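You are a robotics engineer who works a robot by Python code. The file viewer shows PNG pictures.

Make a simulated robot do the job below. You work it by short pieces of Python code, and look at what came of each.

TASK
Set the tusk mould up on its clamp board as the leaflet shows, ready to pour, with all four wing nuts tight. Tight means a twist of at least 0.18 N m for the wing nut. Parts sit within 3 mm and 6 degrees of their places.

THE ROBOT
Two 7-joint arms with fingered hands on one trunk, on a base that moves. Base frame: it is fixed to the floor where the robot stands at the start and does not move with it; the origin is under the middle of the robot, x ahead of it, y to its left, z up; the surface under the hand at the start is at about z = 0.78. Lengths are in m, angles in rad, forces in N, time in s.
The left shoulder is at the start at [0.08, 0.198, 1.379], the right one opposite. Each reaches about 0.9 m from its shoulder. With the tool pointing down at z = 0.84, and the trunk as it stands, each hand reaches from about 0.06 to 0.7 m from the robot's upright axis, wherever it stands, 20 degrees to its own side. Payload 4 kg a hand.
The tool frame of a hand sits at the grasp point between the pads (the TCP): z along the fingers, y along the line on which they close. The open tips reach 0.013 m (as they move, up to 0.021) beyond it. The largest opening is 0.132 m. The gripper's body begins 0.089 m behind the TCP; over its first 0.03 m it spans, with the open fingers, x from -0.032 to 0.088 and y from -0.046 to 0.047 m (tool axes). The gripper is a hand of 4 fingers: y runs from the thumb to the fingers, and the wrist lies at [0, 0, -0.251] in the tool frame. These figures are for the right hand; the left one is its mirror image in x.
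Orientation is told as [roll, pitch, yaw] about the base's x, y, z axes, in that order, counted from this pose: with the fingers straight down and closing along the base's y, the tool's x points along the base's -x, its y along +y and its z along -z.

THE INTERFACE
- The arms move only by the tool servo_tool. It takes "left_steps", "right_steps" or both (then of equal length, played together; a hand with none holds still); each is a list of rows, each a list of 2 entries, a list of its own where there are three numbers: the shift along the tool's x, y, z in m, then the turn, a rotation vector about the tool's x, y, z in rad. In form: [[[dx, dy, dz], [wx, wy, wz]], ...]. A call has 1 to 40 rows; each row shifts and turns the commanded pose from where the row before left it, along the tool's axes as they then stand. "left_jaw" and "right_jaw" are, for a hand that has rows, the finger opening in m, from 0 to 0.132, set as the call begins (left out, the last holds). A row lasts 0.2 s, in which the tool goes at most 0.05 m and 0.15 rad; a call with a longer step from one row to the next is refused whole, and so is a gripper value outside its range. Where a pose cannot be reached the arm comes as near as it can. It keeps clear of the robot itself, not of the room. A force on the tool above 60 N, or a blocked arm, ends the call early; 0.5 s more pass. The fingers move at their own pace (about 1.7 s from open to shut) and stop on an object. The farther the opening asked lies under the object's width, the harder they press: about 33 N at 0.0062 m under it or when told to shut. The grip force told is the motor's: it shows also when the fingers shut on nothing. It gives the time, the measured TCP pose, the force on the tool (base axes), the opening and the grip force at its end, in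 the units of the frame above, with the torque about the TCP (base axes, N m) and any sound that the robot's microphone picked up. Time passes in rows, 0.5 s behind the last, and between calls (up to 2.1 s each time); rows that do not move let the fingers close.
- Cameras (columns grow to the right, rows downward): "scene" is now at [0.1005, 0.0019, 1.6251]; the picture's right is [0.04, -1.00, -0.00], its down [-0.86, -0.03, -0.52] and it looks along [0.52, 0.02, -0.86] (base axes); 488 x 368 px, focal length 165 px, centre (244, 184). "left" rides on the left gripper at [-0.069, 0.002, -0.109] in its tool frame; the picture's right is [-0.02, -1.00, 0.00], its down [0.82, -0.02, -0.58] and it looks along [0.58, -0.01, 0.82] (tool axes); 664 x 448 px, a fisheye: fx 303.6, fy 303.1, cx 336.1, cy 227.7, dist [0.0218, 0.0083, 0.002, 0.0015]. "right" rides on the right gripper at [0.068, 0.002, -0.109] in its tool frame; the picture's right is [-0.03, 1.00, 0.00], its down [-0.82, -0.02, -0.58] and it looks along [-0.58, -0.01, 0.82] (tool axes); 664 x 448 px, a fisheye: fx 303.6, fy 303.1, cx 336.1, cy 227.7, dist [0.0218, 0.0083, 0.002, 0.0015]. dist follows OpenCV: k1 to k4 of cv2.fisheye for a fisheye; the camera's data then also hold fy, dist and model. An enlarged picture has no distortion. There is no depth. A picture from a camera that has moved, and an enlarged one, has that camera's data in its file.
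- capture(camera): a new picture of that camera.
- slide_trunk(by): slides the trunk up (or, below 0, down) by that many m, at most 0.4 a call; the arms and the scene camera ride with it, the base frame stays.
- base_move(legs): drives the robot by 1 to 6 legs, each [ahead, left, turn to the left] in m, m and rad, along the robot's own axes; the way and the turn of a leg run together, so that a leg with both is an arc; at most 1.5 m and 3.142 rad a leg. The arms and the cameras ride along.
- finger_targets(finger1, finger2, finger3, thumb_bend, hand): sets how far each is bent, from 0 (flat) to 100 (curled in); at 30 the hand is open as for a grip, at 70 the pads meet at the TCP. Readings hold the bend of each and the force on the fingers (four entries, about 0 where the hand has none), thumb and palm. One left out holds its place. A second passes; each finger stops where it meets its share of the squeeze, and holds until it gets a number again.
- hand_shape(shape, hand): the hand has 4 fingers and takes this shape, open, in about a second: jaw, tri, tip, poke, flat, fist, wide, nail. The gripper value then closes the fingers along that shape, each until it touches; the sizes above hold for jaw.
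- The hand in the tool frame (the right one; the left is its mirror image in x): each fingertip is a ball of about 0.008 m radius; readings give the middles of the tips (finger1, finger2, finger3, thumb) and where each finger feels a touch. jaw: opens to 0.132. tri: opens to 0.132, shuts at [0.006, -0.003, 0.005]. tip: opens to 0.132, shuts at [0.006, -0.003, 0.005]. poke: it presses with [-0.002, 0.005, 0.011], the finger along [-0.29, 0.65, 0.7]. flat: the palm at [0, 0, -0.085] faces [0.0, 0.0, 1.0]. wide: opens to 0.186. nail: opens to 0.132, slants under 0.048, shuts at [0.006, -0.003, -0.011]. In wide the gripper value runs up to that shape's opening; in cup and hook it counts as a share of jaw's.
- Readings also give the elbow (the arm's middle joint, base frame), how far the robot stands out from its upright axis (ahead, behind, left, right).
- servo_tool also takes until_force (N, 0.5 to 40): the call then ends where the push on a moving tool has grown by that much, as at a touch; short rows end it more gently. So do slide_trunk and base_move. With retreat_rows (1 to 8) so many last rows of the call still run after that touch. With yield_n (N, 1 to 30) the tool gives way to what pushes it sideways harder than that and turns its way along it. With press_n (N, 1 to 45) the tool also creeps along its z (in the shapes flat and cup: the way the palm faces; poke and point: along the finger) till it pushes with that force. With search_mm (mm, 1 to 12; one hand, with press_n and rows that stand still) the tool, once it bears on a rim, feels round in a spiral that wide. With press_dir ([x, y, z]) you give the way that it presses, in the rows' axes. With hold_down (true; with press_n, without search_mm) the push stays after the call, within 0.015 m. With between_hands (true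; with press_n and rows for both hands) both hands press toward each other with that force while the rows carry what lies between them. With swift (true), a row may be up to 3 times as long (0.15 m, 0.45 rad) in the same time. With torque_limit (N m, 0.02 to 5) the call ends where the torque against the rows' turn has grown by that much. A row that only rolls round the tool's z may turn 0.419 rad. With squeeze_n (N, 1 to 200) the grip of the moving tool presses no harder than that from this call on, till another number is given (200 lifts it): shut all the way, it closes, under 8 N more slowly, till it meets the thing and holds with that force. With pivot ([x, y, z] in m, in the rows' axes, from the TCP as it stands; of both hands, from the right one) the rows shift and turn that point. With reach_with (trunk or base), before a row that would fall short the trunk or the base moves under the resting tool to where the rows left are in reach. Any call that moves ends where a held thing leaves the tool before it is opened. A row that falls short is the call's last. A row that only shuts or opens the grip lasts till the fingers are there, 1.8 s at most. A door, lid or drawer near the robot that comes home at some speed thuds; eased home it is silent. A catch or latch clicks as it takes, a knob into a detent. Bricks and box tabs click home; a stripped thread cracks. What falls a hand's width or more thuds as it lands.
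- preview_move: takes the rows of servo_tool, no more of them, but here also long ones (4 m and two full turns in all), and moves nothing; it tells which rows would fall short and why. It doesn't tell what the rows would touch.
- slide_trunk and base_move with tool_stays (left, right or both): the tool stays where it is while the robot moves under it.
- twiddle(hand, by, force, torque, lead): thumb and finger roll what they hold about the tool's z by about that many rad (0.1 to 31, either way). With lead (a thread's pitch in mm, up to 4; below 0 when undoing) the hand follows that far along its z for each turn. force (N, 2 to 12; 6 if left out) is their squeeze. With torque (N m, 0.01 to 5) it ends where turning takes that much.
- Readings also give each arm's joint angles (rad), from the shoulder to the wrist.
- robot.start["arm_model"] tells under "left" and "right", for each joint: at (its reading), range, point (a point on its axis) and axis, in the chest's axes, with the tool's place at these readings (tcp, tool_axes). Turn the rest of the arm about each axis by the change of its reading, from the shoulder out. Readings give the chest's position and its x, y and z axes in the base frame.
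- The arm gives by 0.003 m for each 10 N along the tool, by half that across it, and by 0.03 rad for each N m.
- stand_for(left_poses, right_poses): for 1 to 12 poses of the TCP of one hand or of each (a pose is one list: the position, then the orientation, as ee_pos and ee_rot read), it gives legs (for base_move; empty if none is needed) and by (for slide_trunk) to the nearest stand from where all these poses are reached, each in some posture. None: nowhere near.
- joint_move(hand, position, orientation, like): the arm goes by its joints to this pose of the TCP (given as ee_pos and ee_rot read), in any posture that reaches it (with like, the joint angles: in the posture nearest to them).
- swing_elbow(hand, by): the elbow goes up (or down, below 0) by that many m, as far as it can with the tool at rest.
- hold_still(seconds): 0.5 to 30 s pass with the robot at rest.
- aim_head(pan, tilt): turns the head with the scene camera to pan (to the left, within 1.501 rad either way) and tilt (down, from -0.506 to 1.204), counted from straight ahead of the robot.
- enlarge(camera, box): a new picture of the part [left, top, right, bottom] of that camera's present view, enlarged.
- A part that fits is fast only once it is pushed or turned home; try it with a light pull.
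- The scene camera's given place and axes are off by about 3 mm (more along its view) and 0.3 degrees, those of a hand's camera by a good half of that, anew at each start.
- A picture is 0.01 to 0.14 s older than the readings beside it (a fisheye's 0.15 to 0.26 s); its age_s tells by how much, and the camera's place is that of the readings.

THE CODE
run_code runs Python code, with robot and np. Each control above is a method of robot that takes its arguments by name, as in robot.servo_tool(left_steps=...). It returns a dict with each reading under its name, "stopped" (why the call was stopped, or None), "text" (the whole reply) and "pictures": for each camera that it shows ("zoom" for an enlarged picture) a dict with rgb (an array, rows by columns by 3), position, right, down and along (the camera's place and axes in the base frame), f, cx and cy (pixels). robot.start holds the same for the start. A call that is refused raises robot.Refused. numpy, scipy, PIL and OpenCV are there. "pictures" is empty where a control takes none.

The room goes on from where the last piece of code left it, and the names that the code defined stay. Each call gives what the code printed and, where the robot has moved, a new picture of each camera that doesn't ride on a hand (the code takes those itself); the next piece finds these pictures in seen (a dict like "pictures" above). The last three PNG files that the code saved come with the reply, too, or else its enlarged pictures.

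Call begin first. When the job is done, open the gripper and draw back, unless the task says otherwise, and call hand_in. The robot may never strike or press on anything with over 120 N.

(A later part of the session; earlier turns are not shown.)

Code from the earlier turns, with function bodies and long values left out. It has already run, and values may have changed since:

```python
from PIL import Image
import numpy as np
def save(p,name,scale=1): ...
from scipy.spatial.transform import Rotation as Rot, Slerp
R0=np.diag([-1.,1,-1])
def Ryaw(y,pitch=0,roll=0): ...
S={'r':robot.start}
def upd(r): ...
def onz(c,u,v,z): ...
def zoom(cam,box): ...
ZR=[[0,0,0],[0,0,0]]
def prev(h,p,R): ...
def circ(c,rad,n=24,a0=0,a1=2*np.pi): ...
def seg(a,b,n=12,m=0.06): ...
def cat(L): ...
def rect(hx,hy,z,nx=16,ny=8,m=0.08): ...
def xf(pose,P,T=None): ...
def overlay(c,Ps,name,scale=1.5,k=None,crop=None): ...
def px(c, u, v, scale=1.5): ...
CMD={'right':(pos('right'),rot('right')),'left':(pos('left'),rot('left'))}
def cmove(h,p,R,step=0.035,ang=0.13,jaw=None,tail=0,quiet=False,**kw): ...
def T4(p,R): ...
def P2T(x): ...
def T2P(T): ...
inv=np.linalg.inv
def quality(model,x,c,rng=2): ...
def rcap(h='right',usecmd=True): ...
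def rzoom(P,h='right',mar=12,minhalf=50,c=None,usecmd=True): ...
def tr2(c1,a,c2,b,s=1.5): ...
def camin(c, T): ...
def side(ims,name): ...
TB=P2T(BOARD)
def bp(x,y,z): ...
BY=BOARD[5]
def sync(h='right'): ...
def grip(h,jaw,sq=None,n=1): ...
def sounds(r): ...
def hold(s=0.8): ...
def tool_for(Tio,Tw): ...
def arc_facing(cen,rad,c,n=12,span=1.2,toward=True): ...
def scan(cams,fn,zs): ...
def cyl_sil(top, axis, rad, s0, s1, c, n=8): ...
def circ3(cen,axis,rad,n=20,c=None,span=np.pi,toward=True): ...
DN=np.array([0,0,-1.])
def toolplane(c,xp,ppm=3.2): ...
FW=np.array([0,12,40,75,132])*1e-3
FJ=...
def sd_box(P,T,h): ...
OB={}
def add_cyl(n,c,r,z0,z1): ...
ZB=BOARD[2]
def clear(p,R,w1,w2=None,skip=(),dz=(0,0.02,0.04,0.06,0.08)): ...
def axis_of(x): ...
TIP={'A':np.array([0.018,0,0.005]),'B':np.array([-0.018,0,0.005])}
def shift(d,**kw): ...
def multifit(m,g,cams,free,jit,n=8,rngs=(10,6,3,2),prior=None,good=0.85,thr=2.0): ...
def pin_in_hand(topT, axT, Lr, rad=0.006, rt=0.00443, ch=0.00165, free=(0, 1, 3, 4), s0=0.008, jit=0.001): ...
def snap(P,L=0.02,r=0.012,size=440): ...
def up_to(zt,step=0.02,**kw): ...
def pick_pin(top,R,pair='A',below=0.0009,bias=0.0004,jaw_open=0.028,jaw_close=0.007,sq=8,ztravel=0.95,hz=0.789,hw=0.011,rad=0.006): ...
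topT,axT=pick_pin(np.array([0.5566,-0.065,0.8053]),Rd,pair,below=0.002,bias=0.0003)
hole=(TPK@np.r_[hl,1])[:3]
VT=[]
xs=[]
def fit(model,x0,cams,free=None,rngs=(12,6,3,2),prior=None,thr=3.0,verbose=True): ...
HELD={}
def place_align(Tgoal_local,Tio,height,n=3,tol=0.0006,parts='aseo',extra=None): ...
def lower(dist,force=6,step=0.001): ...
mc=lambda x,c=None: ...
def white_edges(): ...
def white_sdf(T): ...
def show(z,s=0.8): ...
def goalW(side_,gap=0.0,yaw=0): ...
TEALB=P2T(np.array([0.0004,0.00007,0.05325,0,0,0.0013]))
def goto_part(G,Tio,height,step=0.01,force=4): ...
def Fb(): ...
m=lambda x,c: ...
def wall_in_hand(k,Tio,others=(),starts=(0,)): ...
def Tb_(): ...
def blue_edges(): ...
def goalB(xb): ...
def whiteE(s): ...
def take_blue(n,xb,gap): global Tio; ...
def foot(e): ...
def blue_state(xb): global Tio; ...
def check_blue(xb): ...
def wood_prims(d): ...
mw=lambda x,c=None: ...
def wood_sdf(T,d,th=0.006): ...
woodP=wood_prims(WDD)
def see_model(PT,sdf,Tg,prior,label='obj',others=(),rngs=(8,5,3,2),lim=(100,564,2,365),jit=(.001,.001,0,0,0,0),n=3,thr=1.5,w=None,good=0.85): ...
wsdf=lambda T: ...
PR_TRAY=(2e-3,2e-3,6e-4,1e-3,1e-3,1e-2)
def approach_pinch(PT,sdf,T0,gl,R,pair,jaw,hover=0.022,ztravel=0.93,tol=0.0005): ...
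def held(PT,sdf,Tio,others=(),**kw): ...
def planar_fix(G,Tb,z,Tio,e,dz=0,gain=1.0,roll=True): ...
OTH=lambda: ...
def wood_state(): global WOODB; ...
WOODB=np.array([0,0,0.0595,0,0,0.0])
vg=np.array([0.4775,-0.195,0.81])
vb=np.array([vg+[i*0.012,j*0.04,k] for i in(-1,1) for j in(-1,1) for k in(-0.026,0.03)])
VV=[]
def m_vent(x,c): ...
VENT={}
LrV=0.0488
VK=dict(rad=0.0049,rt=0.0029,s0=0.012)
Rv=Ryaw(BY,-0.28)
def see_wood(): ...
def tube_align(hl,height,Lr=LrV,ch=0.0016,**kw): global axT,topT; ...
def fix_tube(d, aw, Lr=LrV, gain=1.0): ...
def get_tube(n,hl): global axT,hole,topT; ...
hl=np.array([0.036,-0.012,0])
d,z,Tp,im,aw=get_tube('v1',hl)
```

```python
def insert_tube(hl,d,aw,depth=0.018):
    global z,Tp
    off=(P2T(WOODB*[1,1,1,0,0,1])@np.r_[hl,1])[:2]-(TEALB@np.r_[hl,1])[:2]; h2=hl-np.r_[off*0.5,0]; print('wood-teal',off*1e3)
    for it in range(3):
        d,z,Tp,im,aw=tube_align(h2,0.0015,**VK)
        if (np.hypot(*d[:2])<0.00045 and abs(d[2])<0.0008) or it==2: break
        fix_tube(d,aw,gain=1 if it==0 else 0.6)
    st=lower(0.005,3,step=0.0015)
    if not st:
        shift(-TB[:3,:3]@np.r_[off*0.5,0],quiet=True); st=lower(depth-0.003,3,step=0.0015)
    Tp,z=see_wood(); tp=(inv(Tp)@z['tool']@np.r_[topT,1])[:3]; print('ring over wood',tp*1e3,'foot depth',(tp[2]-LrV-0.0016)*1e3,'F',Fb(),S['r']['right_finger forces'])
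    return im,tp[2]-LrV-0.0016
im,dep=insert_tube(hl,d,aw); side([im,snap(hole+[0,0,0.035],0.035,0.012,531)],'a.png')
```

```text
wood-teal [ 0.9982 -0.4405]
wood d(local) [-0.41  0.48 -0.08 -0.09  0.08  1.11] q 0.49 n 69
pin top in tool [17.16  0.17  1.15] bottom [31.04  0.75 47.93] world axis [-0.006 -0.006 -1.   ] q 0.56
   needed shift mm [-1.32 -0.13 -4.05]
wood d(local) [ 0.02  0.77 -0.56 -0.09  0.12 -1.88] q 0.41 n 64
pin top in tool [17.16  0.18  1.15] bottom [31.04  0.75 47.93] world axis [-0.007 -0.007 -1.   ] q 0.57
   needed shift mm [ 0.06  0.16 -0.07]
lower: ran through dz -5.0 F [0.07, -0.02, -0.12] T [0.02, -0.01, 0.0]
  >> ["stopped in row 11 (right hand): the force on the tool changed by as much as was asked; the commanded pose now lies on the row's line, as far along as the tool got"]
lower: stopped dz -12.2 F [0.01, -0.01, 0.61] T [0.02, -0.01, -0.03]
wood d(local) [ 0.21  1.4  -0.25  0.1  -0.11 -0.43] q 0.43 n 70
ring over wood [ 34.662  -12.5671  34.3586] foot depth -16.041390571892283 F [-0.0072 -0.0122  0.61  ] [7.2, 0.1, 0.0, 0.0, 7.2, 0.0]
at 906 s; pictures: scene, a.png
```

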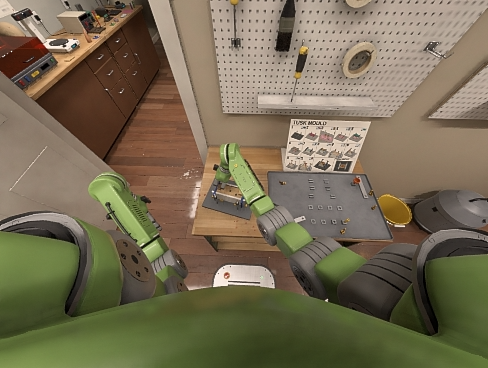

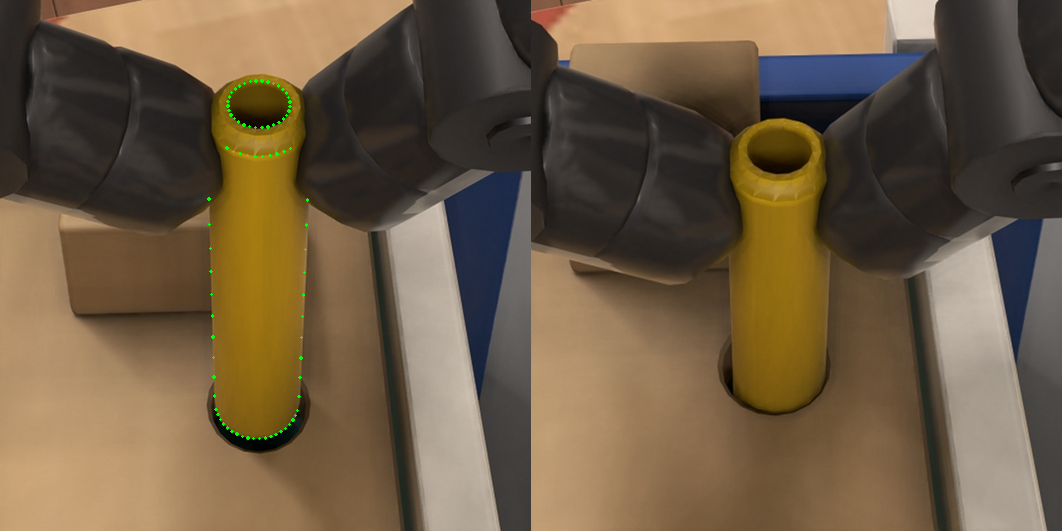

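```python
TV=[camin(v,P2T(x)) for v,x in zip(VT,xs)]
zs=np.arange(-0.018,-0.003,0.001); print(np.round(zs*1e3))
for cen in ([.036,-.012],[-.036,.012],[0,0]): print(scan(TV,lambda zz,c:arc_facing(np.array([*cen,zz]),.00529,c,8,0.7,False),zs))
grip('right',0.005,1.5,2); grip('right',0.022); shift([0,0,0.02],step=0.004,quiet=True)
add_cyl('ventL',bp(.0364,-.012,0),0.005,ZB,ZB+.0955)
hl=np.array([-0.036,0.012,0]); d,z,Tp,im,aw=get_tube('v2',hl)
im,dep=insert_tube(hl,d,aw); side([im,snap(hole+[0,0,0.035],0.035,0.012,531)],'a.png')
```

```text
[-18. -17. -16. -15. -14. -13. -12. -11. -10.  -9.  -8.  -7.  -6.  -5.  -4.]
[0.31 0.12 0.06 0.25 0.5  0.   0.06 0.   0.   0.94 0.   0.5  0.06 0.25 0.25]
[0.12 0.44 0.38 0.38 0.19 0.19 0.25 0.12 0.   0.81 0.19 0.12 0.25 0.25 0.25]
[0.25 0.06 0.31 0.25 0.12 0.38 0.38 0.19 0.   0.69 0.12 0.19 0.5  0.06 0.25]
right t 907.2 p [0.6235 0.4179 0.8965] rpy [-0.007 -0.28   1.324] F [0.1, 0.1, 1.0] T [-0.03, 0.0, 0.03] w 0.0062 g 2.4 stop None
  fingers [2.4, 0.1, 0.1, 0.0, 2.3, 0.0] [[0.0178, 0.0112, 0.0044], [-0.0186, 0.0071, 0.0044], [-0.0181, -0.0074, 0.0038], [0.018, -0.0112, 0.0055]] [[0.0176, 0.0047, 0.0049], None, None, [0.0184, -0.0054, 0.0049]]
right t 908.5 p [0.6235 0.4179 0.8959] rpy [-0.007 -0.28   1.324] F [-0.3, 1.1, 0.4] T [-0.02, -0.01, -0.02] w 0.0221 g 0.0 stop None
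  fingers [0.0, 0.0, 0.1, 0.0, 0.0, 0.1] [[0.0177, 0.0192, 0.0044], [-0.0183, 0.018, 0.0045], [-0.0175, -0.0192, 0.0054], [0.0188, -0.0185, 0.0054]] None
holder d [-0.48 -0.19 -0.02] q 0.84 pin d [-0.43  0.01 -0.02] q 0.95
holder d [-0.32  0.29 -0.49] q 0.84 pin d [-0.24  0.53 -0.49] q 0.78
  left [ 0.1  -0.57  1.06]
holder d [-0.83  0.29  0.36] q 0.84 pin d [-0.74  0.64  0.36] q 0.65
  left [ 0.29  0.18 -0.56]
holder d [ 0.03 -0.74 -0.36] q 0.84 pin d [ 0.12 -0.44 -0.36] q 0.75
  left [-0.64  0.37  0.42]
  before pinch [16.69  0.73  0.78]
right t 924.6 p [ 0.4836 -0.206   0.8387] rpy [ 0.003 -0.279  1.321] F [-0.9, -0.2, -0.4] T [-0.03, 0.0, 0.0] w 0.0068 g 8.3 stop None
  fingers [6.8, 0.1, 0.0, 0.0, 6.8, 0.0] [[0.0187, 0.0098, 0.0044], [-0.0177, 0.0051, 0.0027], [-0.0178, -0.0058, 0.0032], [0.0179, -0.0109, 0.0051]] [[0.0181, 0.0039, 0.0045], None, None, [0.018, -0.0048, 0.0051]]
wood d(local) [ 1.67  0.44 -0.66  0.03  0.04 -0.83] q 0.34 n 98
pin top in tool [16.37  0.42  0.78] bottom [30.63 -0.2  47.44] world axis [ 0.005 -0.021 -1.   ] q 0.27
   needed shift mm [-1.55  4.05 -2.33]
wood-teal [ 1.0257 -0.3578]
wood d(local) [ 1.42  0.7  -0.11 -0.24  0.45 -2.82] q 0.35 n 98
pin top in tool [16.48 -0.42  0.78] bottom [30.61 -0.18 47.48] world axis [-0.012 -0.014 -1.   ] q 0.51
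   needed shift mm [-2.19  3.43 -2.23]
wood d(local) [ 1.92  0.91 -0.34  0.17  0.28  0.61] q 0.32 n 87
pin top in tool [16.45 -0.42  0.78] bottom [30.78 -0.19 47.42] world axis [ 0.    -0.005 -1.   ] q 0.63
   needed shift mm [0.25 0.19 0.92]
wood d(local) [ 2.42  0.98 -0.54  0.21  0.29 -0.97] q 0.37 n 87
pin top in tool [16.46 -0.42  0.78] bottom [30.62 -0.18 47.47] world axis [ 0.    -0.002 -1.   ] q 0.66
   needed shift mm [ 0.41  0.47 -0.09]
lower: ran through dz -7.6 F [-0.11, -0.15, -0.06] T [0.0, 0.0, -0.02]
lower: ran through dz -15.3 F [-0.16, -0.31, 2.57] T [0.0, 0.0, -0.01]
wood d(local) [ 0.2   0.07  0.58 -0.21  0.01 -0.02] q 0.54 n 95
ring over wood [-35.4053  12.2814  32.5808] foot depth -17.819242705508447 F [-0.3399  0.0786  2.57  ] [7.3, 0.1, 0.1, 0.0, 7.2, 0.0]
at 944 s; pictures: scene, a.png
```

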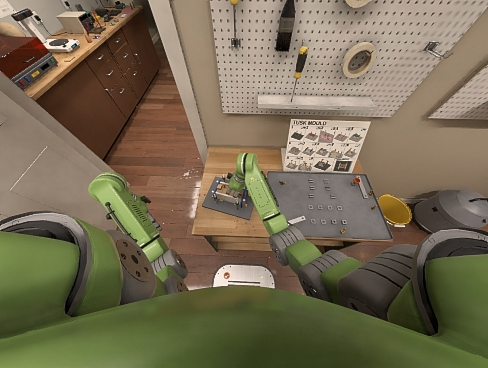

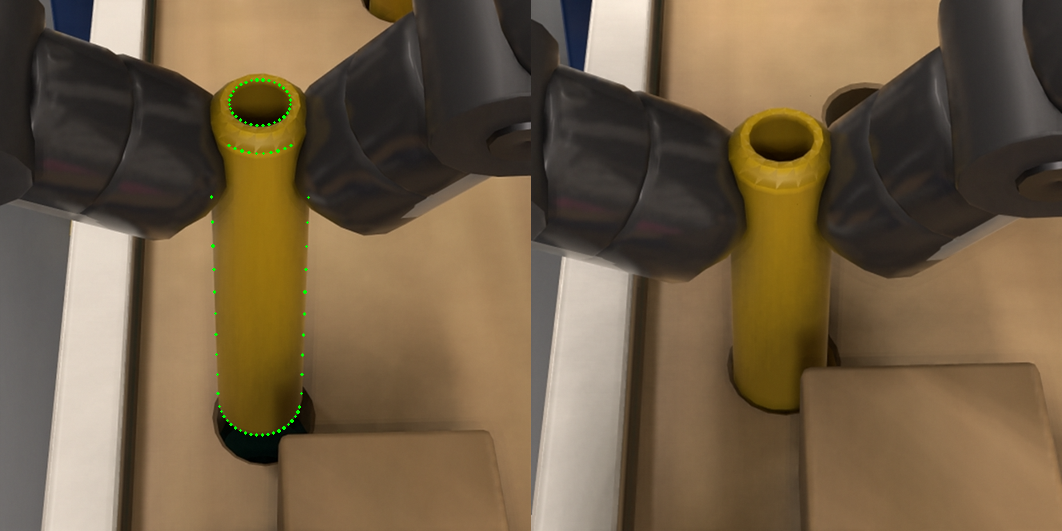

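```python
shift([0,0,0.001],quiet=True); grip('right',0.005,1.5,2); grip('right',0.022); shift([0,0,0.02],step=0.004,quiet=True)
add_cyl('ventR',bp(-.0356,.012,0),0.005,ZB,ZB+.0955)
def board_views(zh=0.17,yaws=(0,-np.pi/2),pi=0.0):
    up_to(ZB+zh); out=[]
    for a in yaws:
        R=Ryaw(BY+a,pi); cmove('right',bp(0,0,zh)+R[:,0]*[1,1,0]*0.01,R,quiet=True,jaw=0.132); hold(0.9)
        Tb,z,z2=wood_state(); out.append(camin(z2,z2['tool']@inv(z['tool'])@Tb))
    return out
cams=board_views()
def m_tube(x,c):
    top=x[:3]; ax=axis_of(x); return cat([circ3(top,ax,0.0029,20,c),cyl_sil(top,ax,0.0049,0.003,0.03,c,14)])
TU={}
for n,g in(('L',[.0364,-.012,.096]),('R',[-.0356,.012,.096])):
    x,q=multifit(m_tube,np.r_[g,0,0],cams,range(5),[.0007,.0007,.0007,.01,.01],rngs=(8,5,3,2)); TU[n]=x; print(n,np.round(x*1e3,2),round(q,2))
side([overlay(c,[m_tube(x,c)[0] for x in TU.values()],None,1) for c in cams],'a.png')
```

```text
right t 945.3 p [0.5816 0.3564 0.8955] rpy [-0.007 -0.292  1.324] F [-0.6, 0.5, 1.5] T [-0.04, -0.01, 0.02] w 0.0088 g 2.1 stop None
  fingers [2.5, 0.0, 0.1, 0.0, 2.4, 0.2] [[0.0176, 0.0095, 0.0046], [-0.0181, 0.0083, 0.0044], [-0.0177, -0.0067, 0.0029], [0.0182, -0.0119, 0.0041]] [[0.0184, 0.0044, 0.0054], None, None, [0.0186, -0.006, 0.0049]]
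right t 946.7 p [0.5815 0.3566 0.8948] rpy [-0.008 -0.292  1.323] F [-0.7, 0.2, 0.5] T [0.0, 0.0, 0.05] w 0.0229 g 0.0 stop None
  fingers [0.0, 0.1, 0.1, 0.0, 0.0, 0.1] [[0.0178, 0.0188, 0.0051], [-0.0183, 0.0184, 0.0048], [-0.0173, -0.0177, 0.0042], [0.0172, -0.0186, 0.004]] None
board d [-1.14 -0.13  0.66  0.1   0.02 -0.08] q 0.97 n 158
obj d(local) [-0.13  1.24  0.85  0.17 -0.    0.26] q 0.54 n 156
wood in board [ 1.69 -0.16 59.81  0.07 -0.02  0.49] blocks [59.69 -0.13] [-56.31  -0.18]
board d [-0.29  0.18 -0.2   0.1   0.05  0.02] q 0.97 n 182
obj d(local) [-0.21  0.21 -0.37  1.08 -0.13 -0.42] q 0.75 n 132
wood in board [ 1.37 -0.27 59.64  0.98 -0.19  0.04] blocks [59.37 -0.27] [-56.63  -0.27]
L [ 36.68 -12.43  96.18   2.91   2.34] 0.99
R [-35.23  12.49  96.05  -5.66   8.33] 0.96
at 955 s; pictures: scene, a.png
```

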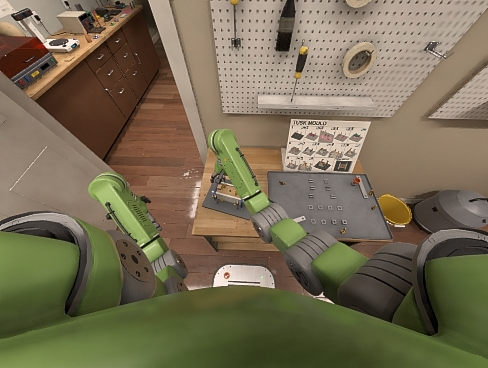

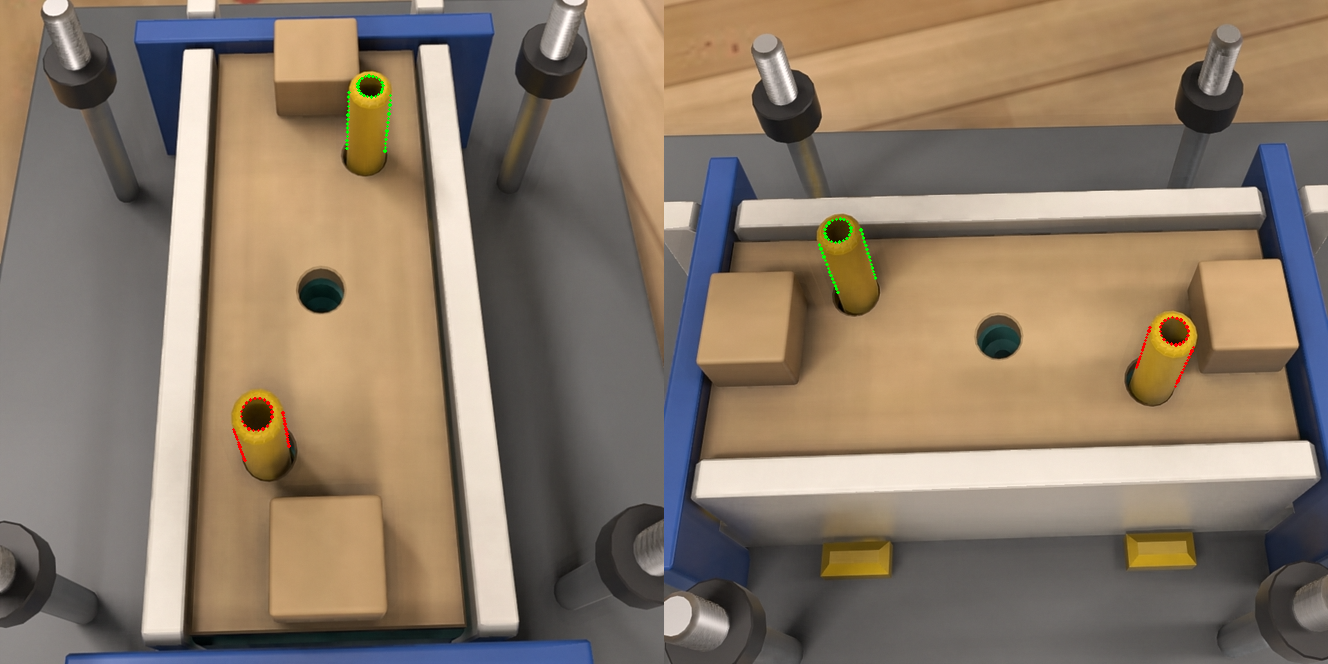

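```python
up_to(0.97); cmove('right',[0.5,0.12,0.96],Ryaw(0),quiet=True,jaw=0.11)
bg=np.array([0.467,0.049,0.79]); bb=np.array([[0.44,0.125,0.785],[0.495,-0.03,0.785],[0.43,0.12,0.795],[0.505,-0.02,0.795]])
VB=[]
for yaw,pi in [(0.3,-0.3),(1.9,-0.1),(-1.2,-0.1)]:
    R=Ryaw(yaw,pi); p=bg-R@np.array([-0.01,0,0.085]); t=prev('right',p,R)
    if 'every row' not in t: print(yaw,t[:200]); continue
    cmove('right',p,R,quiet=True); hold(0.9); VB.append(rzoom(bb,mar=10))
side([Image.fromarray(v['rgb']).rotate(180) for v in VB[:2]],'a.png')
```

```text
at 970 s; pictures: scene, a.png
```

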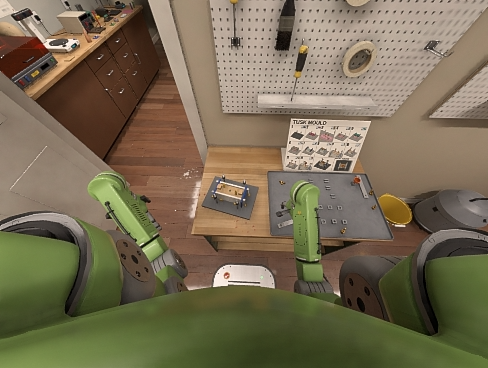

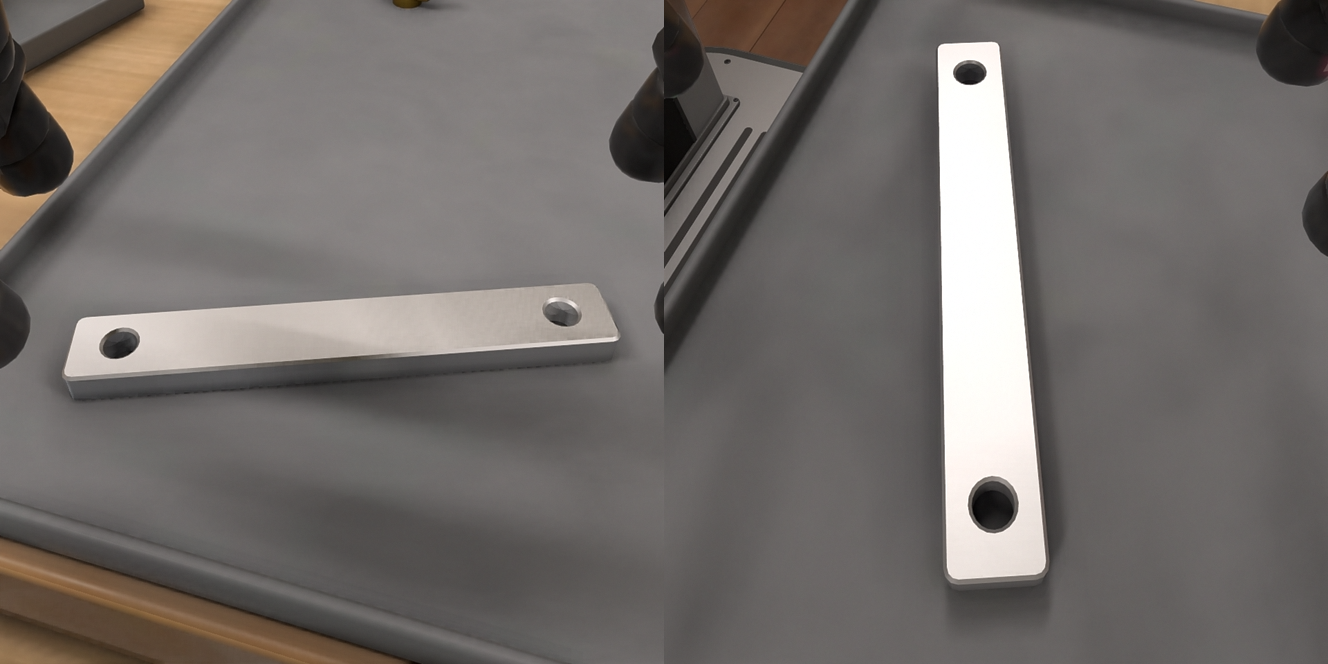

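```python
h1,e1=tr2(VB[0],(119,343),VB[1],(969-664,72),1); h2,e2=tr2(VB[0],(561,312),VB[1],(993-664,504),1); print(h1,h2,e1,e2,np.linalg.norm(h1-h2))
def bar_prims(d):
    hx,hy,a,r1=d; return cat(rect(hx,hy,0,24,5,0.04)[0:1]+rect(hx,hy,0,24,5,0.2)[1:2]+rect(hx,hy,0,24,5,0.04)[2:3]+rect(hx,hy,0,24,5,0.2)[3:4]+[circ([s*a,0,0],r1,20) for s in(-1,1)])
mb=lambda x,c=None: xf(x[:6],*bar_prims(x[6:]))
d_=h1-h2; x0=np.r_[(h1+h2)/2,0,0,np.arctan2(d_[1],d_[0]),0.074,0.0095,0.062,0.0055]; xsb=[]
for v in VB:
    x=fit(mb,x0,[v],free=[0,1,2,5,6,7,9],rngs=(6,4,2,2),verbose=False); print(np.round(x*1e3,2),quality(mb,x,v)); xsb.append(x)
BAR=np.mean(xsb,0); cc=camin(VB[0],P2T(xsb[0])); sg=np.sign(cc['position'][1])
zs=np.arange(-0.012,-0.003,0.0005); print(np.round(zs*1e3,1)); print(scan([cc],lambda zz,c:seg([-.07,sg*0.01,zz],[.07,sg*0.01,zz],30),zs))
overlay(VB[0],mb(xsb[0])[0],None,3).crop((100,900,700,1300)).save('a.png')
```

```text
[0.4458 0.1046 0.7941] [ 0.4894 -0.0111  0.7937] [0.41, 0.41] [0.58, 0.58] 0.12361204261518731
[ 468.27   47.19  793.53    0.      0.   1928.96   75.25   10.22   62.      5.39] 0.9795918367346939
[ 467.6    46.5   793.44    0.      0.   1927.68   75.22   10.25   62.      5.4 ] 1.0
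[ 468.38   47.59  793.82    0.      0.   1928.51   75.22   10.23   62.      5.41] 1.0
[-12.  -11.5 -11.  -10.5 -10.   -9.5  -9.   -8.5  -8.   -7.5  -7.   -6.5  -6.   -5.5  -5.   -4.5  -4.   -3.5]
[0.37 0.67 0.   0.2  0.53 0.13 0.4  0.4  0.47 0.13 0.13 0.03 0.03 0.23 0.37 0.03 0.07 0.07]
at 970 s; pictures: a.png
```

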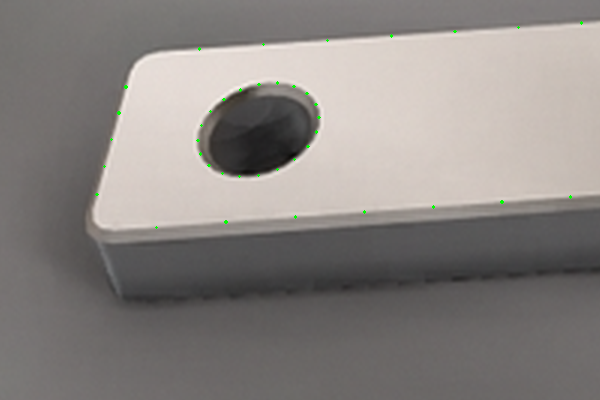

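```python
BDm=np.array([0.07523,0.01023,0.062,0.0054]); barP=bar_prims(BDm); bsdf=lambda T:(lambda P:sd_box(P,T@T4([0,0,-.005],np.eye(3)),np.array([.0752,.0102,.005])))
def goalBar(s,zz=0.0888): return P2T(np.array([s*0.058,0,zz,0,0,-np.pi/2]))
for s in(1,-1):
    Tg=TB@goalBar(s); R=Ryaw(BY-np.pi/2); p=(Tg@[s*0.0124,0,0.005,1])[:3]; print(s,clear(p,R,0.018),clear(p,R,0.03),clear(p,R,0.03,skip=('wood',)))
TIP['M']=np.array([0,0,0.005])
def pick_bar(BARp,gx,sq=20):
    T0=P2T(BARp); R=Ryaw(BARp[5])
    T,z=approach_pinch(barP,bsdf,T0,np.array([gx,0,0.003]),R,'M',0.034,hover=0.02,tol=0.0007)
    lower(0.006,3,step=0.001); r=S['r']; print(r['right_finger forces'],r.get('right_touch'))
    shift([0,0,-0.001],quiet=True); r=hold(0.5); print(r['right_mean force'],r['right_finger forces'])
    T,z,q=see_model(barP,bsdf,T0,PR_TRAY); Tio=inv(z['tool'])@T; print('before',np.round(T2P(T4([0,0,0],R0)@Tio)*1e3,1))
    grip('right',0.0,sq,3); r=hold(0.6); print(r['right_mean force']); Tio,z=held(barP,bsdf,Tio)
    shift([0,0,0.007],step=0.0015,quiet=True); r=hold(0.8); print(r['right_mean force'],r['right_finger forces'],r.get('right_touch')); Tio,z=held(barP,bsdf,Tio)
    return Tio,z
Tio,z=pick_bar(np.array([0.4681,0.0471,0.7937,0,0,1.9284-np.pi]),0.0124); overlay(z,z['pts'],'a.png',1.2)
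```

```text
1 (np.float64(4.1), 'ventL', 'A2') (np.float64(4.7), 'ventL', 'A2') (np.float64(4.7), 'ventL', 'A2')
-1 (np.float64(4.1), 'ventR', 'B2') (np.float64(4.6), 'ventR', 'B2') (np.float64(4.6), 'ventR', 'B2')
obj d(local) [ 0.62  0.   -0.63  0.    0.14  0.26] q 0.96 n 93
  left [ -1.69   1.2  -17.81]
obj d(local) [ 0.36  0.73 -0.14  0.    0.09 -0.15] q 1.0 n 93
  left [ 0.68 -0.75 -0.13]
obj d(local) [ 0.39 -0.27 -0.13 -0.    0.05  0.45] q 1.0 n 93
  left [-0.31  0.78 -0.13]
obj d(local) [ 0.02  0.91  0.05 -0.01  0.02  0.14] q 1.0 n 93
  left [-0.14 -0.54  0.41]
  >> ["stopped in row 7 (right hand): the force on the tool changed by as much as was asked; the commanded pose now lies on the row's line, as far along as the tool got"]
lower: stopped dz -5.6 F [0.14, 0.73, 2.1] T [-0.04, -0.08, 0.0]
[0.0, 2.0, 0.1, 0.0, 0.1, 0.1] [None, [-0.0187, 0.0236, 0.0138], None, None]
[-0.17, 0.54, 2.59] [0.0, 2.4, 0.0, 0.1, 0.0, 0.1]
obj d(local) [-0.08  0.38 -0.    0.    0.04 -0.18] q 1.0 n 93
before [-12.1  -0.5  -4.7   1.2  -1.7   1.7]
right t 984.4 p [0.4731 0.0369 0.7977] rpy [-0.002  0.004 -1.215] F [0.5, 0.2, 1.3] T [0.03, 0.0, 0.03] w 0.0181 g 20.0 stop None
  fingers [17.4, 19.4, 16.9, 0.1, 18.6, 0.0] [[0.0186, 0.0167, 0.0052], [-0.0176, 0.0156, 0.0053], [-0.0181, -0.0162, 0.0036], [0.0184, -0.0148, 0.0038]] [[0.0192, 0.012, 0.0049], [-0.0182, 0.0111, 0.0046], [-0.019, -0.0112, 0.0053], [0.0177, -0.0098, 0.0051]]
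[-0.34, 0.04, 0.49]
held d(local) [ -0.2    1.26   0.45   1.96  -1.32 -22.03] q 1.0 n 85
  in hand [-12.3   0.8  -4.2   3.2  -3.  -20.4]
[0.04, -0.1, -0.72] [17.1, 18.2, 17.2, 0.1, 17.8, 0.0] [[0.0193, 0.0115, 0.0046], [-0.0179, 0.0108, 0.0048], [-0.0191, -0.0104, 0.0049], [0.0179, -0.01, 0.0051]]
held d(local) [ -0.01  -0.02  -0.26   3.15 -10.86  -0.69] q 1.0 n 85
  in hand [-12.3   0.8  -4.5   6.3 -13.8 -21.1]
at 987 s; pictures: scene, a.png
```

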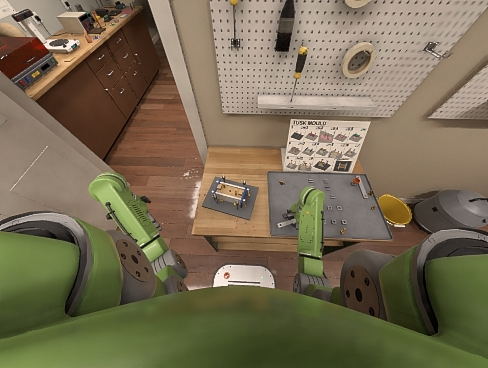

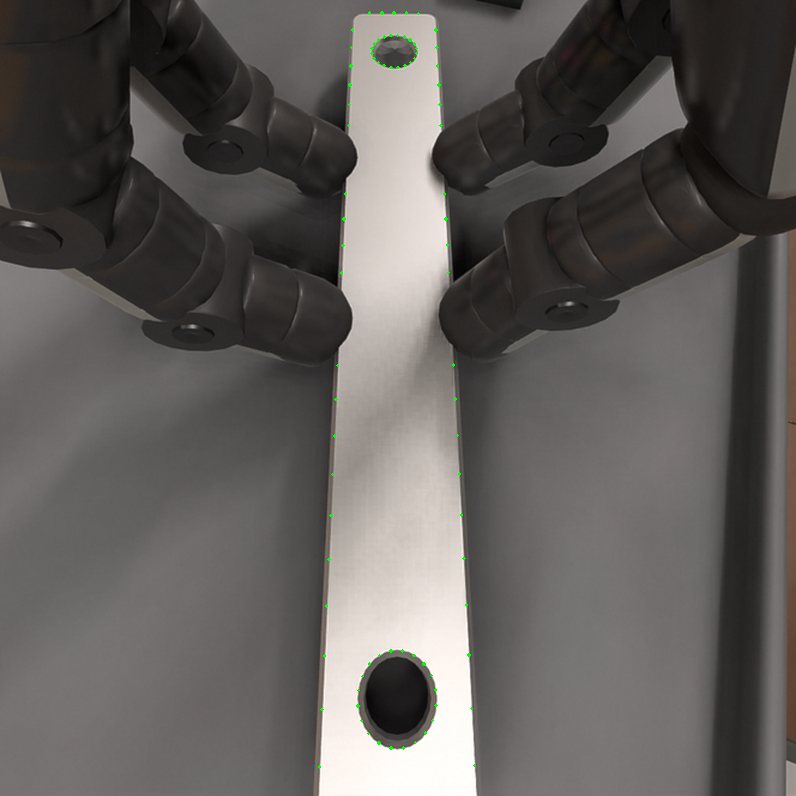

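```python
def carry_bar(s):
    global Tio
    G=goalBar(s); up_to(0.945,step=0.012)
    p,R=tool_for(Tio,TB@T4([0,0,0.05],np.eye(3))@G); cmove('right',p,R,step=0.018,ang=0.06,quiet=True); hold(0.7)
    Tio,z2=held(barP,bsdf,Tio); HELD['bar']=(Tio@T4([0,0,-.005],np.eye(3)),[.076,.011,.005])
    goto_part(G,Tio,0.027,step=0.005); Tio,z2=held(barP,bsdf,Tio)
    Tb,z,e=place_align(G,Tio,0.0255,n=4,tol=0.0004); return z,z2,e
shift([0,0,0.01],step=0.003,quiet=True); hold(2.0); T2_,z=held(barP,bsdf,Tio)
if abs(T2_[2,3]-Tio[2,3])<0.0005:
    Tio=T2_; z,z2,e=carry_bar(1); side([overlay(z,z['pts'],None,1),overlay(z2,z2['pts'],None,1)],'a.png')
```

```text
held d(local) [-0.01 -0.08 -0.04  2.5   0.81  2.34] q 1.0 n 85
  in hand [-12.3   0.7  -4.5   8.8 -13.  -18.7]
  >> ['stopped in row 11 (right hand): the held thing left the tool; the commanded pose is now the measured one']
!! off by [ 0.0004  0.0004 -0.0177] stopped in row 11 (right hand): the held thing left the tool; the commanded pose is now the measured one []
held d(local) [ 2.02  0.38  2.36 -2.97 12.33  6.07] q 0.31 n 77
  in hand [-10.3   1.   -2.1   5.7  -0.8 -12.6]
held d(local) [ -0.23  -0.73   0.97  -9.51 -29.28   0.34] q 0.21 n 77
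  in hand [-10.5   0.3  -1.2  -3.8 -30.1 -12.4]
board d [ 0.01 -0.4  -0.04  0.   -0.01  0.01] q 0.95 n 80
  part vs goal [ -0.66  -0.39  28.66  -9.09 -31.24   2.2 ]
board d [-0.13 -0.3  -0.26  0.01 -0.02  0.05] q 0.95 n 77
  part vs goal [ 0.15 -0.58 26.45  1.18 -7.68  2.12]
board d [-0.51  0.11 -0.11  0.01 -0.01 -0.46] q 0.88 n 80
  part vs goal [ 0.02 -0.22 25.71 -1.98  1.97  1.09]
at 1004 s; pictures: scene, a.png
```

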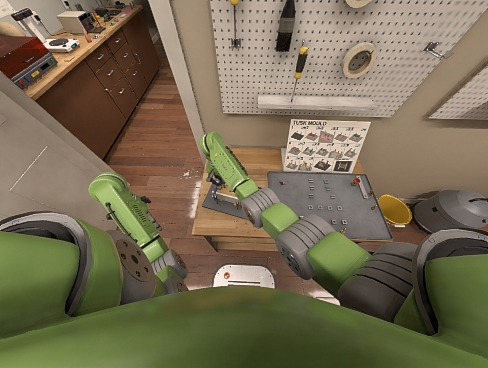

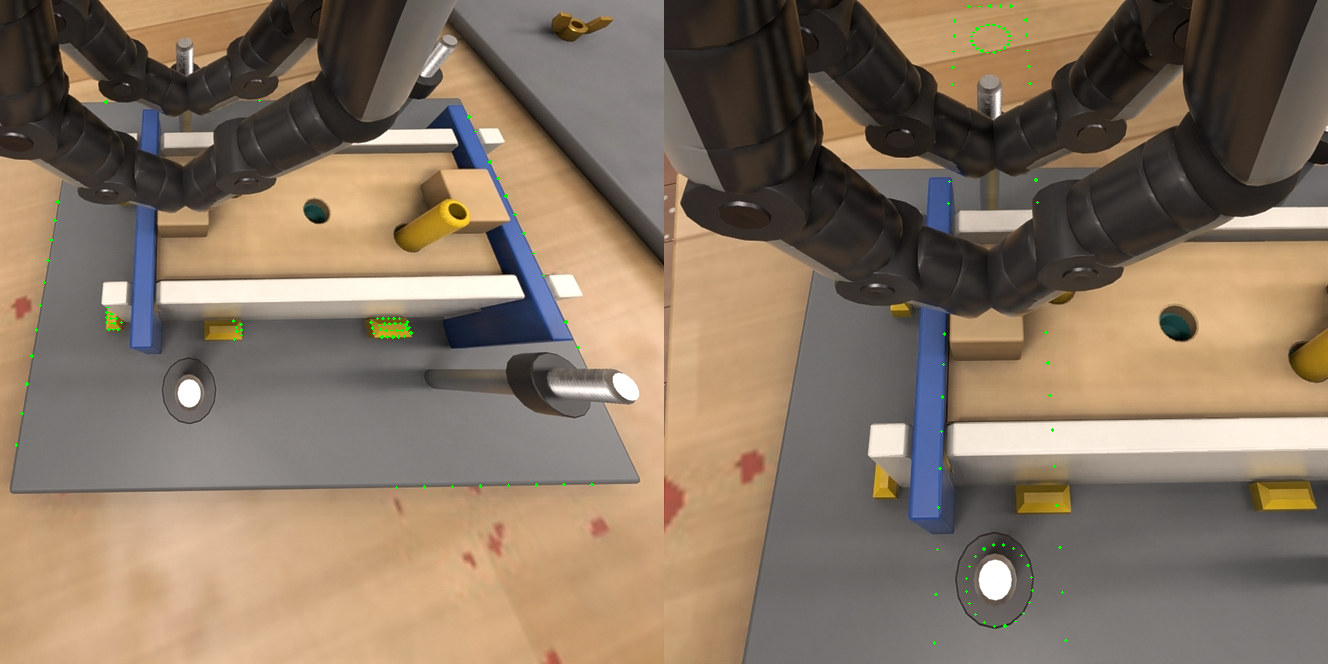

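```python
HELD.clear()
def servo(h,rows,jaw=None,**kw):
    a={h+'_steps':rows}
    if jaw is not None: a[h+'_jaw']=float(jaw)
    r=upd(robot.servo_tool(**a,**kw)); sounds(r)
    if r['stopped'] and 'left the tool' in r['stopped']: hold(0.6); sync(h); raise Exception('lost the part')
    return r
up_to(0.99,jaw=0.06); hold(0.5)
zs=zoom('scene',[255,165,400,255]); save(zs,'a.png',2.2)
```

```text
at 1006 s; pictures: scene, a.png
```

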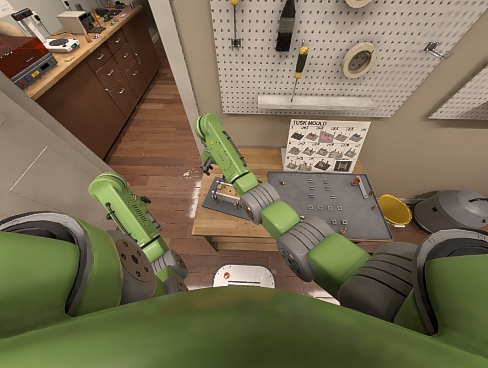

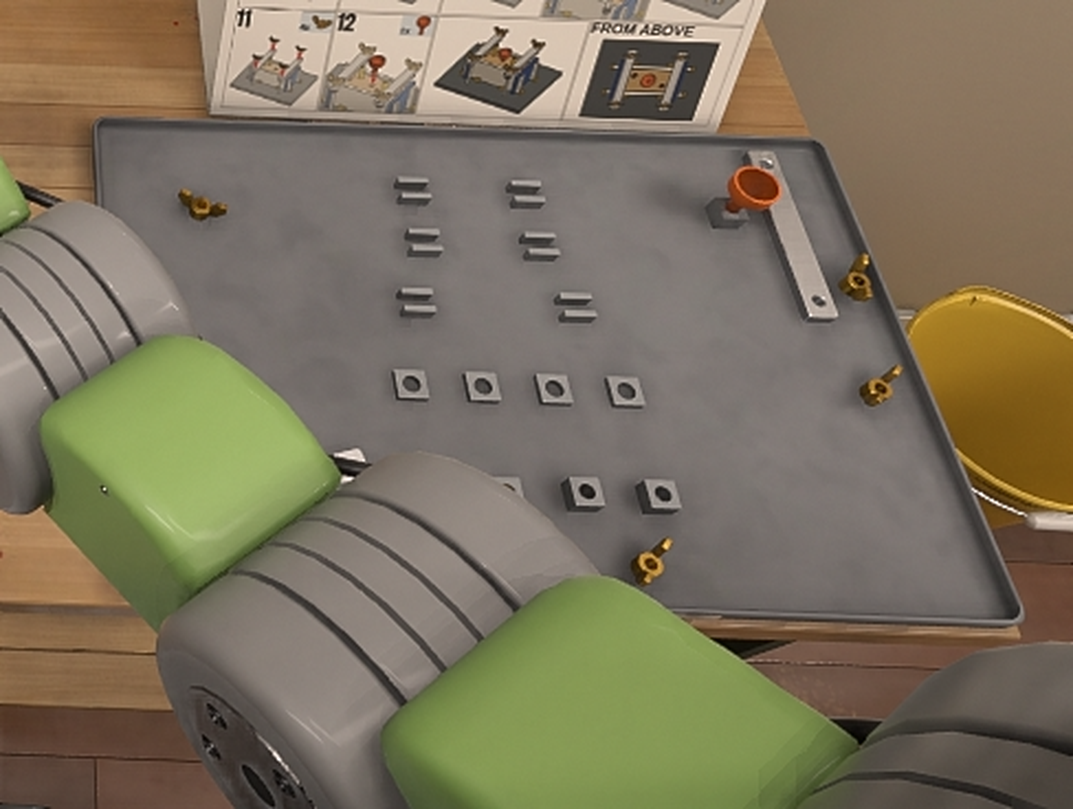

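```python
cmove('right',[0.5,0.12,0.97],Ryaw(-0.6),quiet=True)
R=Ryaw(-1.213); cmove('right',bg-R@np.array([-0.0,0,0.075]),R,quiet=True,jaw=0.1); hold(0.8)
z=rzoom(bb,mar=25); im=Image.fromarray(z['rgb']).rotate(180)
r=upd(robot.hand_shape(shape='nail',hand='right')); ims=[]
for w in (0.034,0.02):
    r=servo('right',[ZR],jaw=w); r=hold(0.6); print(r['right_fingertips'],r['right_grip_width']); ims.append(toolplane(rcap(),0.027))
im.save('a.png'); side(ims,'b.png')
```

```text
[[0.0183, 0.0251, -0.0106], [-0.0168, 0.0256, -0.0101], [-0.019, -0.0243, -0.0113], [0.0176, -0.0252, -0.0104]] 0.0337
[[0.018, 0.0187, -0.0115], [-0.019, 0.0181, -0.0113], [-0.0181, -0.0177, -0.0109], [0.0178, -0.0174, -0.0113]] 0.0187
at 1017 s; pictures: scene, a.png, b.png
```

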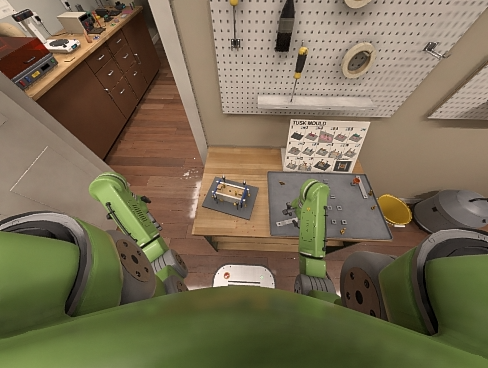

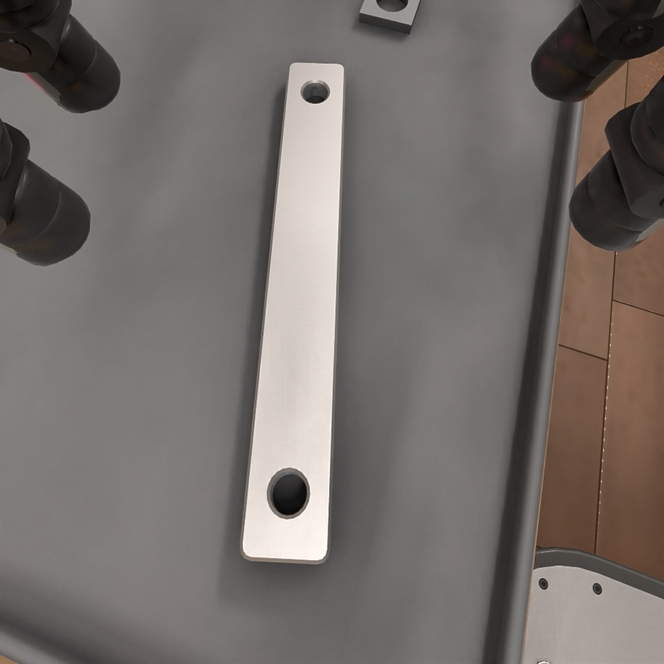

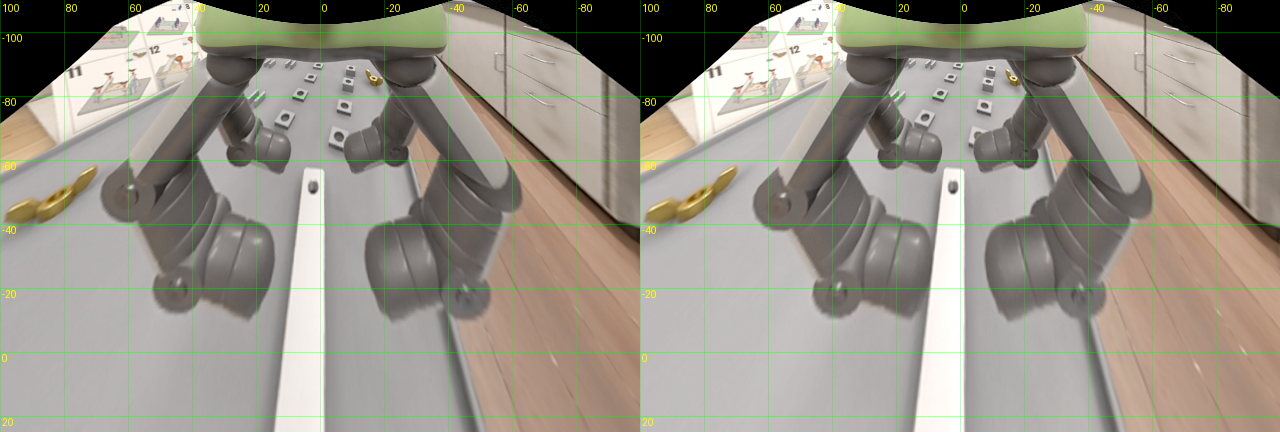

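```python
FJ_jaw=FJ.copy(); FW_jaw=FW.copy()
FW_n=np.array([0,20,34,48])*1e-3; FJ_n=np.array([[[28,-87],[52,-45],[29,-19],[8,-11]],[[28,-87],[57,-47],[39,-19],[18,-11]],[[28,-87],[60,-48],[46,-19],[25,-11]],[[28,-87],[63,-50],[53,-19],[32,-11]]])*1e-3
def set_model(shape):
    global FJ,FW
    FJ,FW=(FJ_n,FW_n) if shape=='nail' else (FJ_jaw,FW_jaw)
set_model('nail'); TIP['N']=np.array([0,0,-0.011])
ha=onz(z,*px(z,315,91,1),0.7937); hb=onz(z,*px(z,288,493,1),0.7937); d_=ha-hb
B1=np.r_[(ha+hb)/2,0,0,np.arctan2(d_[1],d_[0])]; print(B1,np.linalg.norm(d_))
for s in(1,-1):
    Tg=TB@goalBar(s); R=Ryaw(BY-np.pi/2); p=(Tg@[s*0.0124,0,-0.0115,1])[:3]; print(s,clear(p,R,0.018),clear(p,R,0.03),clear(p,R,0.03,skip=('wood',)))
def pick_bar(BARp,gx,sq=15):
    T0=P2T(BARp); R=Ryaw(BARp[5])
    T,z=approach_pinch(barP,bsdf,T0,np.array([gx,0,0.003]),R,'N',0.034,hover=0.02,tol=0.0008)
    lower(0.006,3,step=0.001); r=S['r']; print(r['right_finger forces'],r.get('right_touch'))
    shift([0,0,-0.0015],quiet=True); r=hold(0.5); print(r['right_mean force'],r['right_finger forces'])
    T,z,q=see_model(barP,bsdf,T0,PR_TRAY); Tio=inv(z['tool'])@T; print('before',np.round(T2P(T4([0,0,0],R0)@Tio)*1e3,1))
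    grip('right',0.0,sq,3); r=hold(0.6); print(r['right_mean force']); Tio,z=held(barP,bsdf,Tio)
    shift([0,0,0.009],step=0.0015,quiet=True); r=hold(0.8); print(r['right_mean force'],r['right_finger forces'],r.get('right_touch'),r['right_fingertips']); Tio,z=held(barP,bsdf,Tio)
    return Tio,z
Tio,z=pick_bar(B1,0.0124)
for k in range(2):
    for d_ in ([0.03,0.0,0.005],[-0.03,0,-0.005]): shift(d_,step=0.015,quiet=True)
    hold(0.6); Tio,z=held(barP,bsdf,Tio)
overlay(z,z['pts'],'a.png',1)
```

```text
[ 0.4733  0.0521  0.7937  0.      0.     -1.2834] 0.12391416933879572
1 (np.float64(4.1), 'wood', 'A2') (np.float64(4.7), 'ventL', 'A2') (np.float64(4.7), 'ventL', 'A2')
-1 (np.float64(4.2), 'ventR', 'B2') (np.float64(4.6), 'ventR', 'B2') (np.float64(4.6), 'ventR', 'B2')
obj d(local) [-0.08 -0.81 -0.25 -0.    0.13  1.62] q 0.99 n 93
  left [ -0.25  -1.03 -20.14]
obj d(local) [ 0.21 -0.5   0.06 -0.    0.19  0.61] q 1.0 n 93
  left [ 0.45  0.8  -0.26]
obj d(local) [-0.2  -0.27 -0.47 -0.    0.08  0.64] q 1.0 n 93
  left [-0.46  0.47  0.26]
  >> ["stopped in row 7 (right hand): the force on the tool changed by as much as was asked; the commanded pose now lies on the row's line, as far along as the tool got"]
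lower: stopped dz -4.1 F [-0.1, -0.48, 1.72] T [0.0, -0.06, -0.04]
[0.1, 1.6, 0.0, 0.1, 0.4, 0.0] [None, [-0.0194, 0.0202, -0.0034], None, [0.0176, -0.0249, -0.003]]
[0.5, -0.74, 3.95] [0.0, 3.3, 0.0, 0.0, 0.2, 0.1]
obj d(local) [ 0.38 -0.73 -0.56  0.   -0.01  2.14] q 1.0 n 93
before [-12.4  -0.9  12.7  -0.9   2.7   3.7]
right t 1030.4 p [0.4775 0.04   0.7813] rpy [-0.001  0.    -1.284] F [1.8, 1.0, 4.0] T [0.07, 0.04, -0.01] w 0.02 g 14.1 stop None
  fingers [4.3, 1.3, 1.2, 0.0, 4.2, 0.0] [[0.0185, 0.0172, -0.0115], [-0.018, 0.0165, -0.0108], [-0.0181, -0.0187, -0.0111], [0.0179, -0.0174, -0.0112]] [[0.0182, 0.0116, -0.0073], [-0.018, 0.0119, -0.0084], [-0.0178, -0.0124, -0.0101], [0.0181, -0.0142, -0.0076]]
[-0.21, 0.33, 2.46]
held d(local) [ 0.16  0.15  1.48  3.3  -5.99  5.11] q 1.0 n 85
  in hand [-12.2  -0.8  14.2   2.4  -3.3   8.8]
[0.17, -0.37, -0.89] [11.5, 11.9, 12.3, 0.0, 10.8, 0.0] [[0.0174, 0.0103, -0.0112], [-0.0186, 0.0104, -0.0106], [-0.0185, -0.012, -0.012], [0.0186, -0.012, -0.012]] [[0.0179, 0.0149, -0.0118], [-0.0181, 0.0167, -0.0122], [-0.0182, -0.0166, -0.0119], [0.0191, -0.017, -0.0123]]
held d(local) [-0.03 -0.03 -0.11  2.11 -2.68  0.7 ] q 1.0 n 85
  in hand [-12.3  -0.8  14.1   4.5  -6.    9.5]
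held d(local) [ 0.   -0.01  0.    3.15 -0.26  0.13] q 1.0 n 85
  in hand [-12.3  -0.8  14.1   7.7  -6.3   9.6]
held d(local) [ 0.01 -0.01 -0.02  1.63 -0.35  0.07] q 1.0 n 85
  in hand [-12.2  -0.8  14.1   9.3  -6.6   9.7]
at 1039 s; pictures: scene, a.png
```

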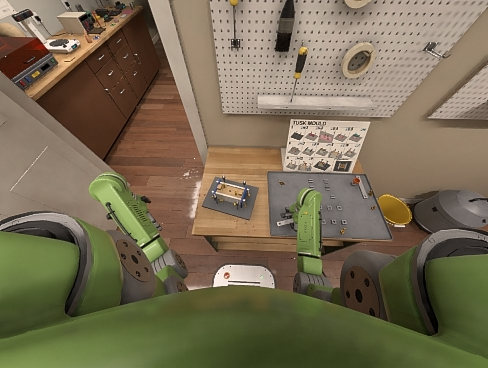

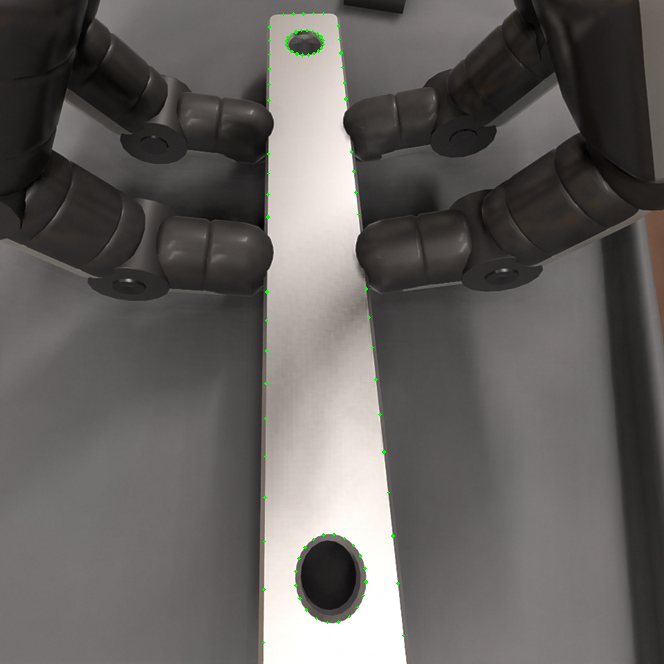

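```python
def carry_bar(s):
    global Tio
    G=goalBar(s); up_to(0.86,step=0.010); hold(0.5); Tio,z2=held(barP,bsdf,Tio); up_to(0.925,step=0.010)
    p,R=tool_for(Tio,TB@T4([0,0,0.05],np.eye(3))@G); cmove('right',p,R,step=0.018,ang=0.06,quiet=True); hold(0.7)
    Tio,z2=held(barP,bsdf,Tio); HELD['bar']=(Tio@T4([0,0,-.005],np.eye(3)),[.076,.011,.005])
    goto_part(G,Tio,0.027,step=0.005); Tio,z2=held(barP,bsdf,Tio)
    Tb,z,e=place_align(G,Tio,0.025,n=4,tol=0.0004); return z,z2,e
z,z2,e=carry_bar(1); side([overlay(z,z['pts'],None,1),overlay(z2,z2['pts'],None,1)],'a.png')
```

```text
held d(local) [ 0.01 -0.01  0.01  0.42 -0.76  0.06] q 1.0 n 85
  in hand [-12.2  -0.8  14.1   9.7  -7.4   9.7]
held d(local) [ 0.14  0.07 -0.09 -1.26  2.89  2.91] q 0.99 n 85
  in hand [-12.1  -0.8  14.    8.5  -4.5  12.6]
held d(local) [ 0.    0.   -0.    0.93 -0.    0.16] q 0.98 n 85
  in hand [-12.1  -0.8  14.    9.4  -4.5  12.8]
board d [ 0.22 -0.46  0.08 -0.01  0.   -0.53] q 0.92 n 71
  part vs goal [-1.25  0.28 26.62  0.72 -2.74  1.35]
board d [-0.38 -0.16 -0.24 -0.    0.01 -0.12] q 0.94 n 67
  part vs goal [-1.01  0.39 25.33  0.34 -2.18  2.01]
board d [ 0.5  -0.43 -0.15 -0.01  0.   -0.04] q 0.96 n 70
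  part vs goal [-0.28 -0.17 25.65  0.82 -2.6   2.3 ]
at 1054 s; pictures: scene, a.png
```

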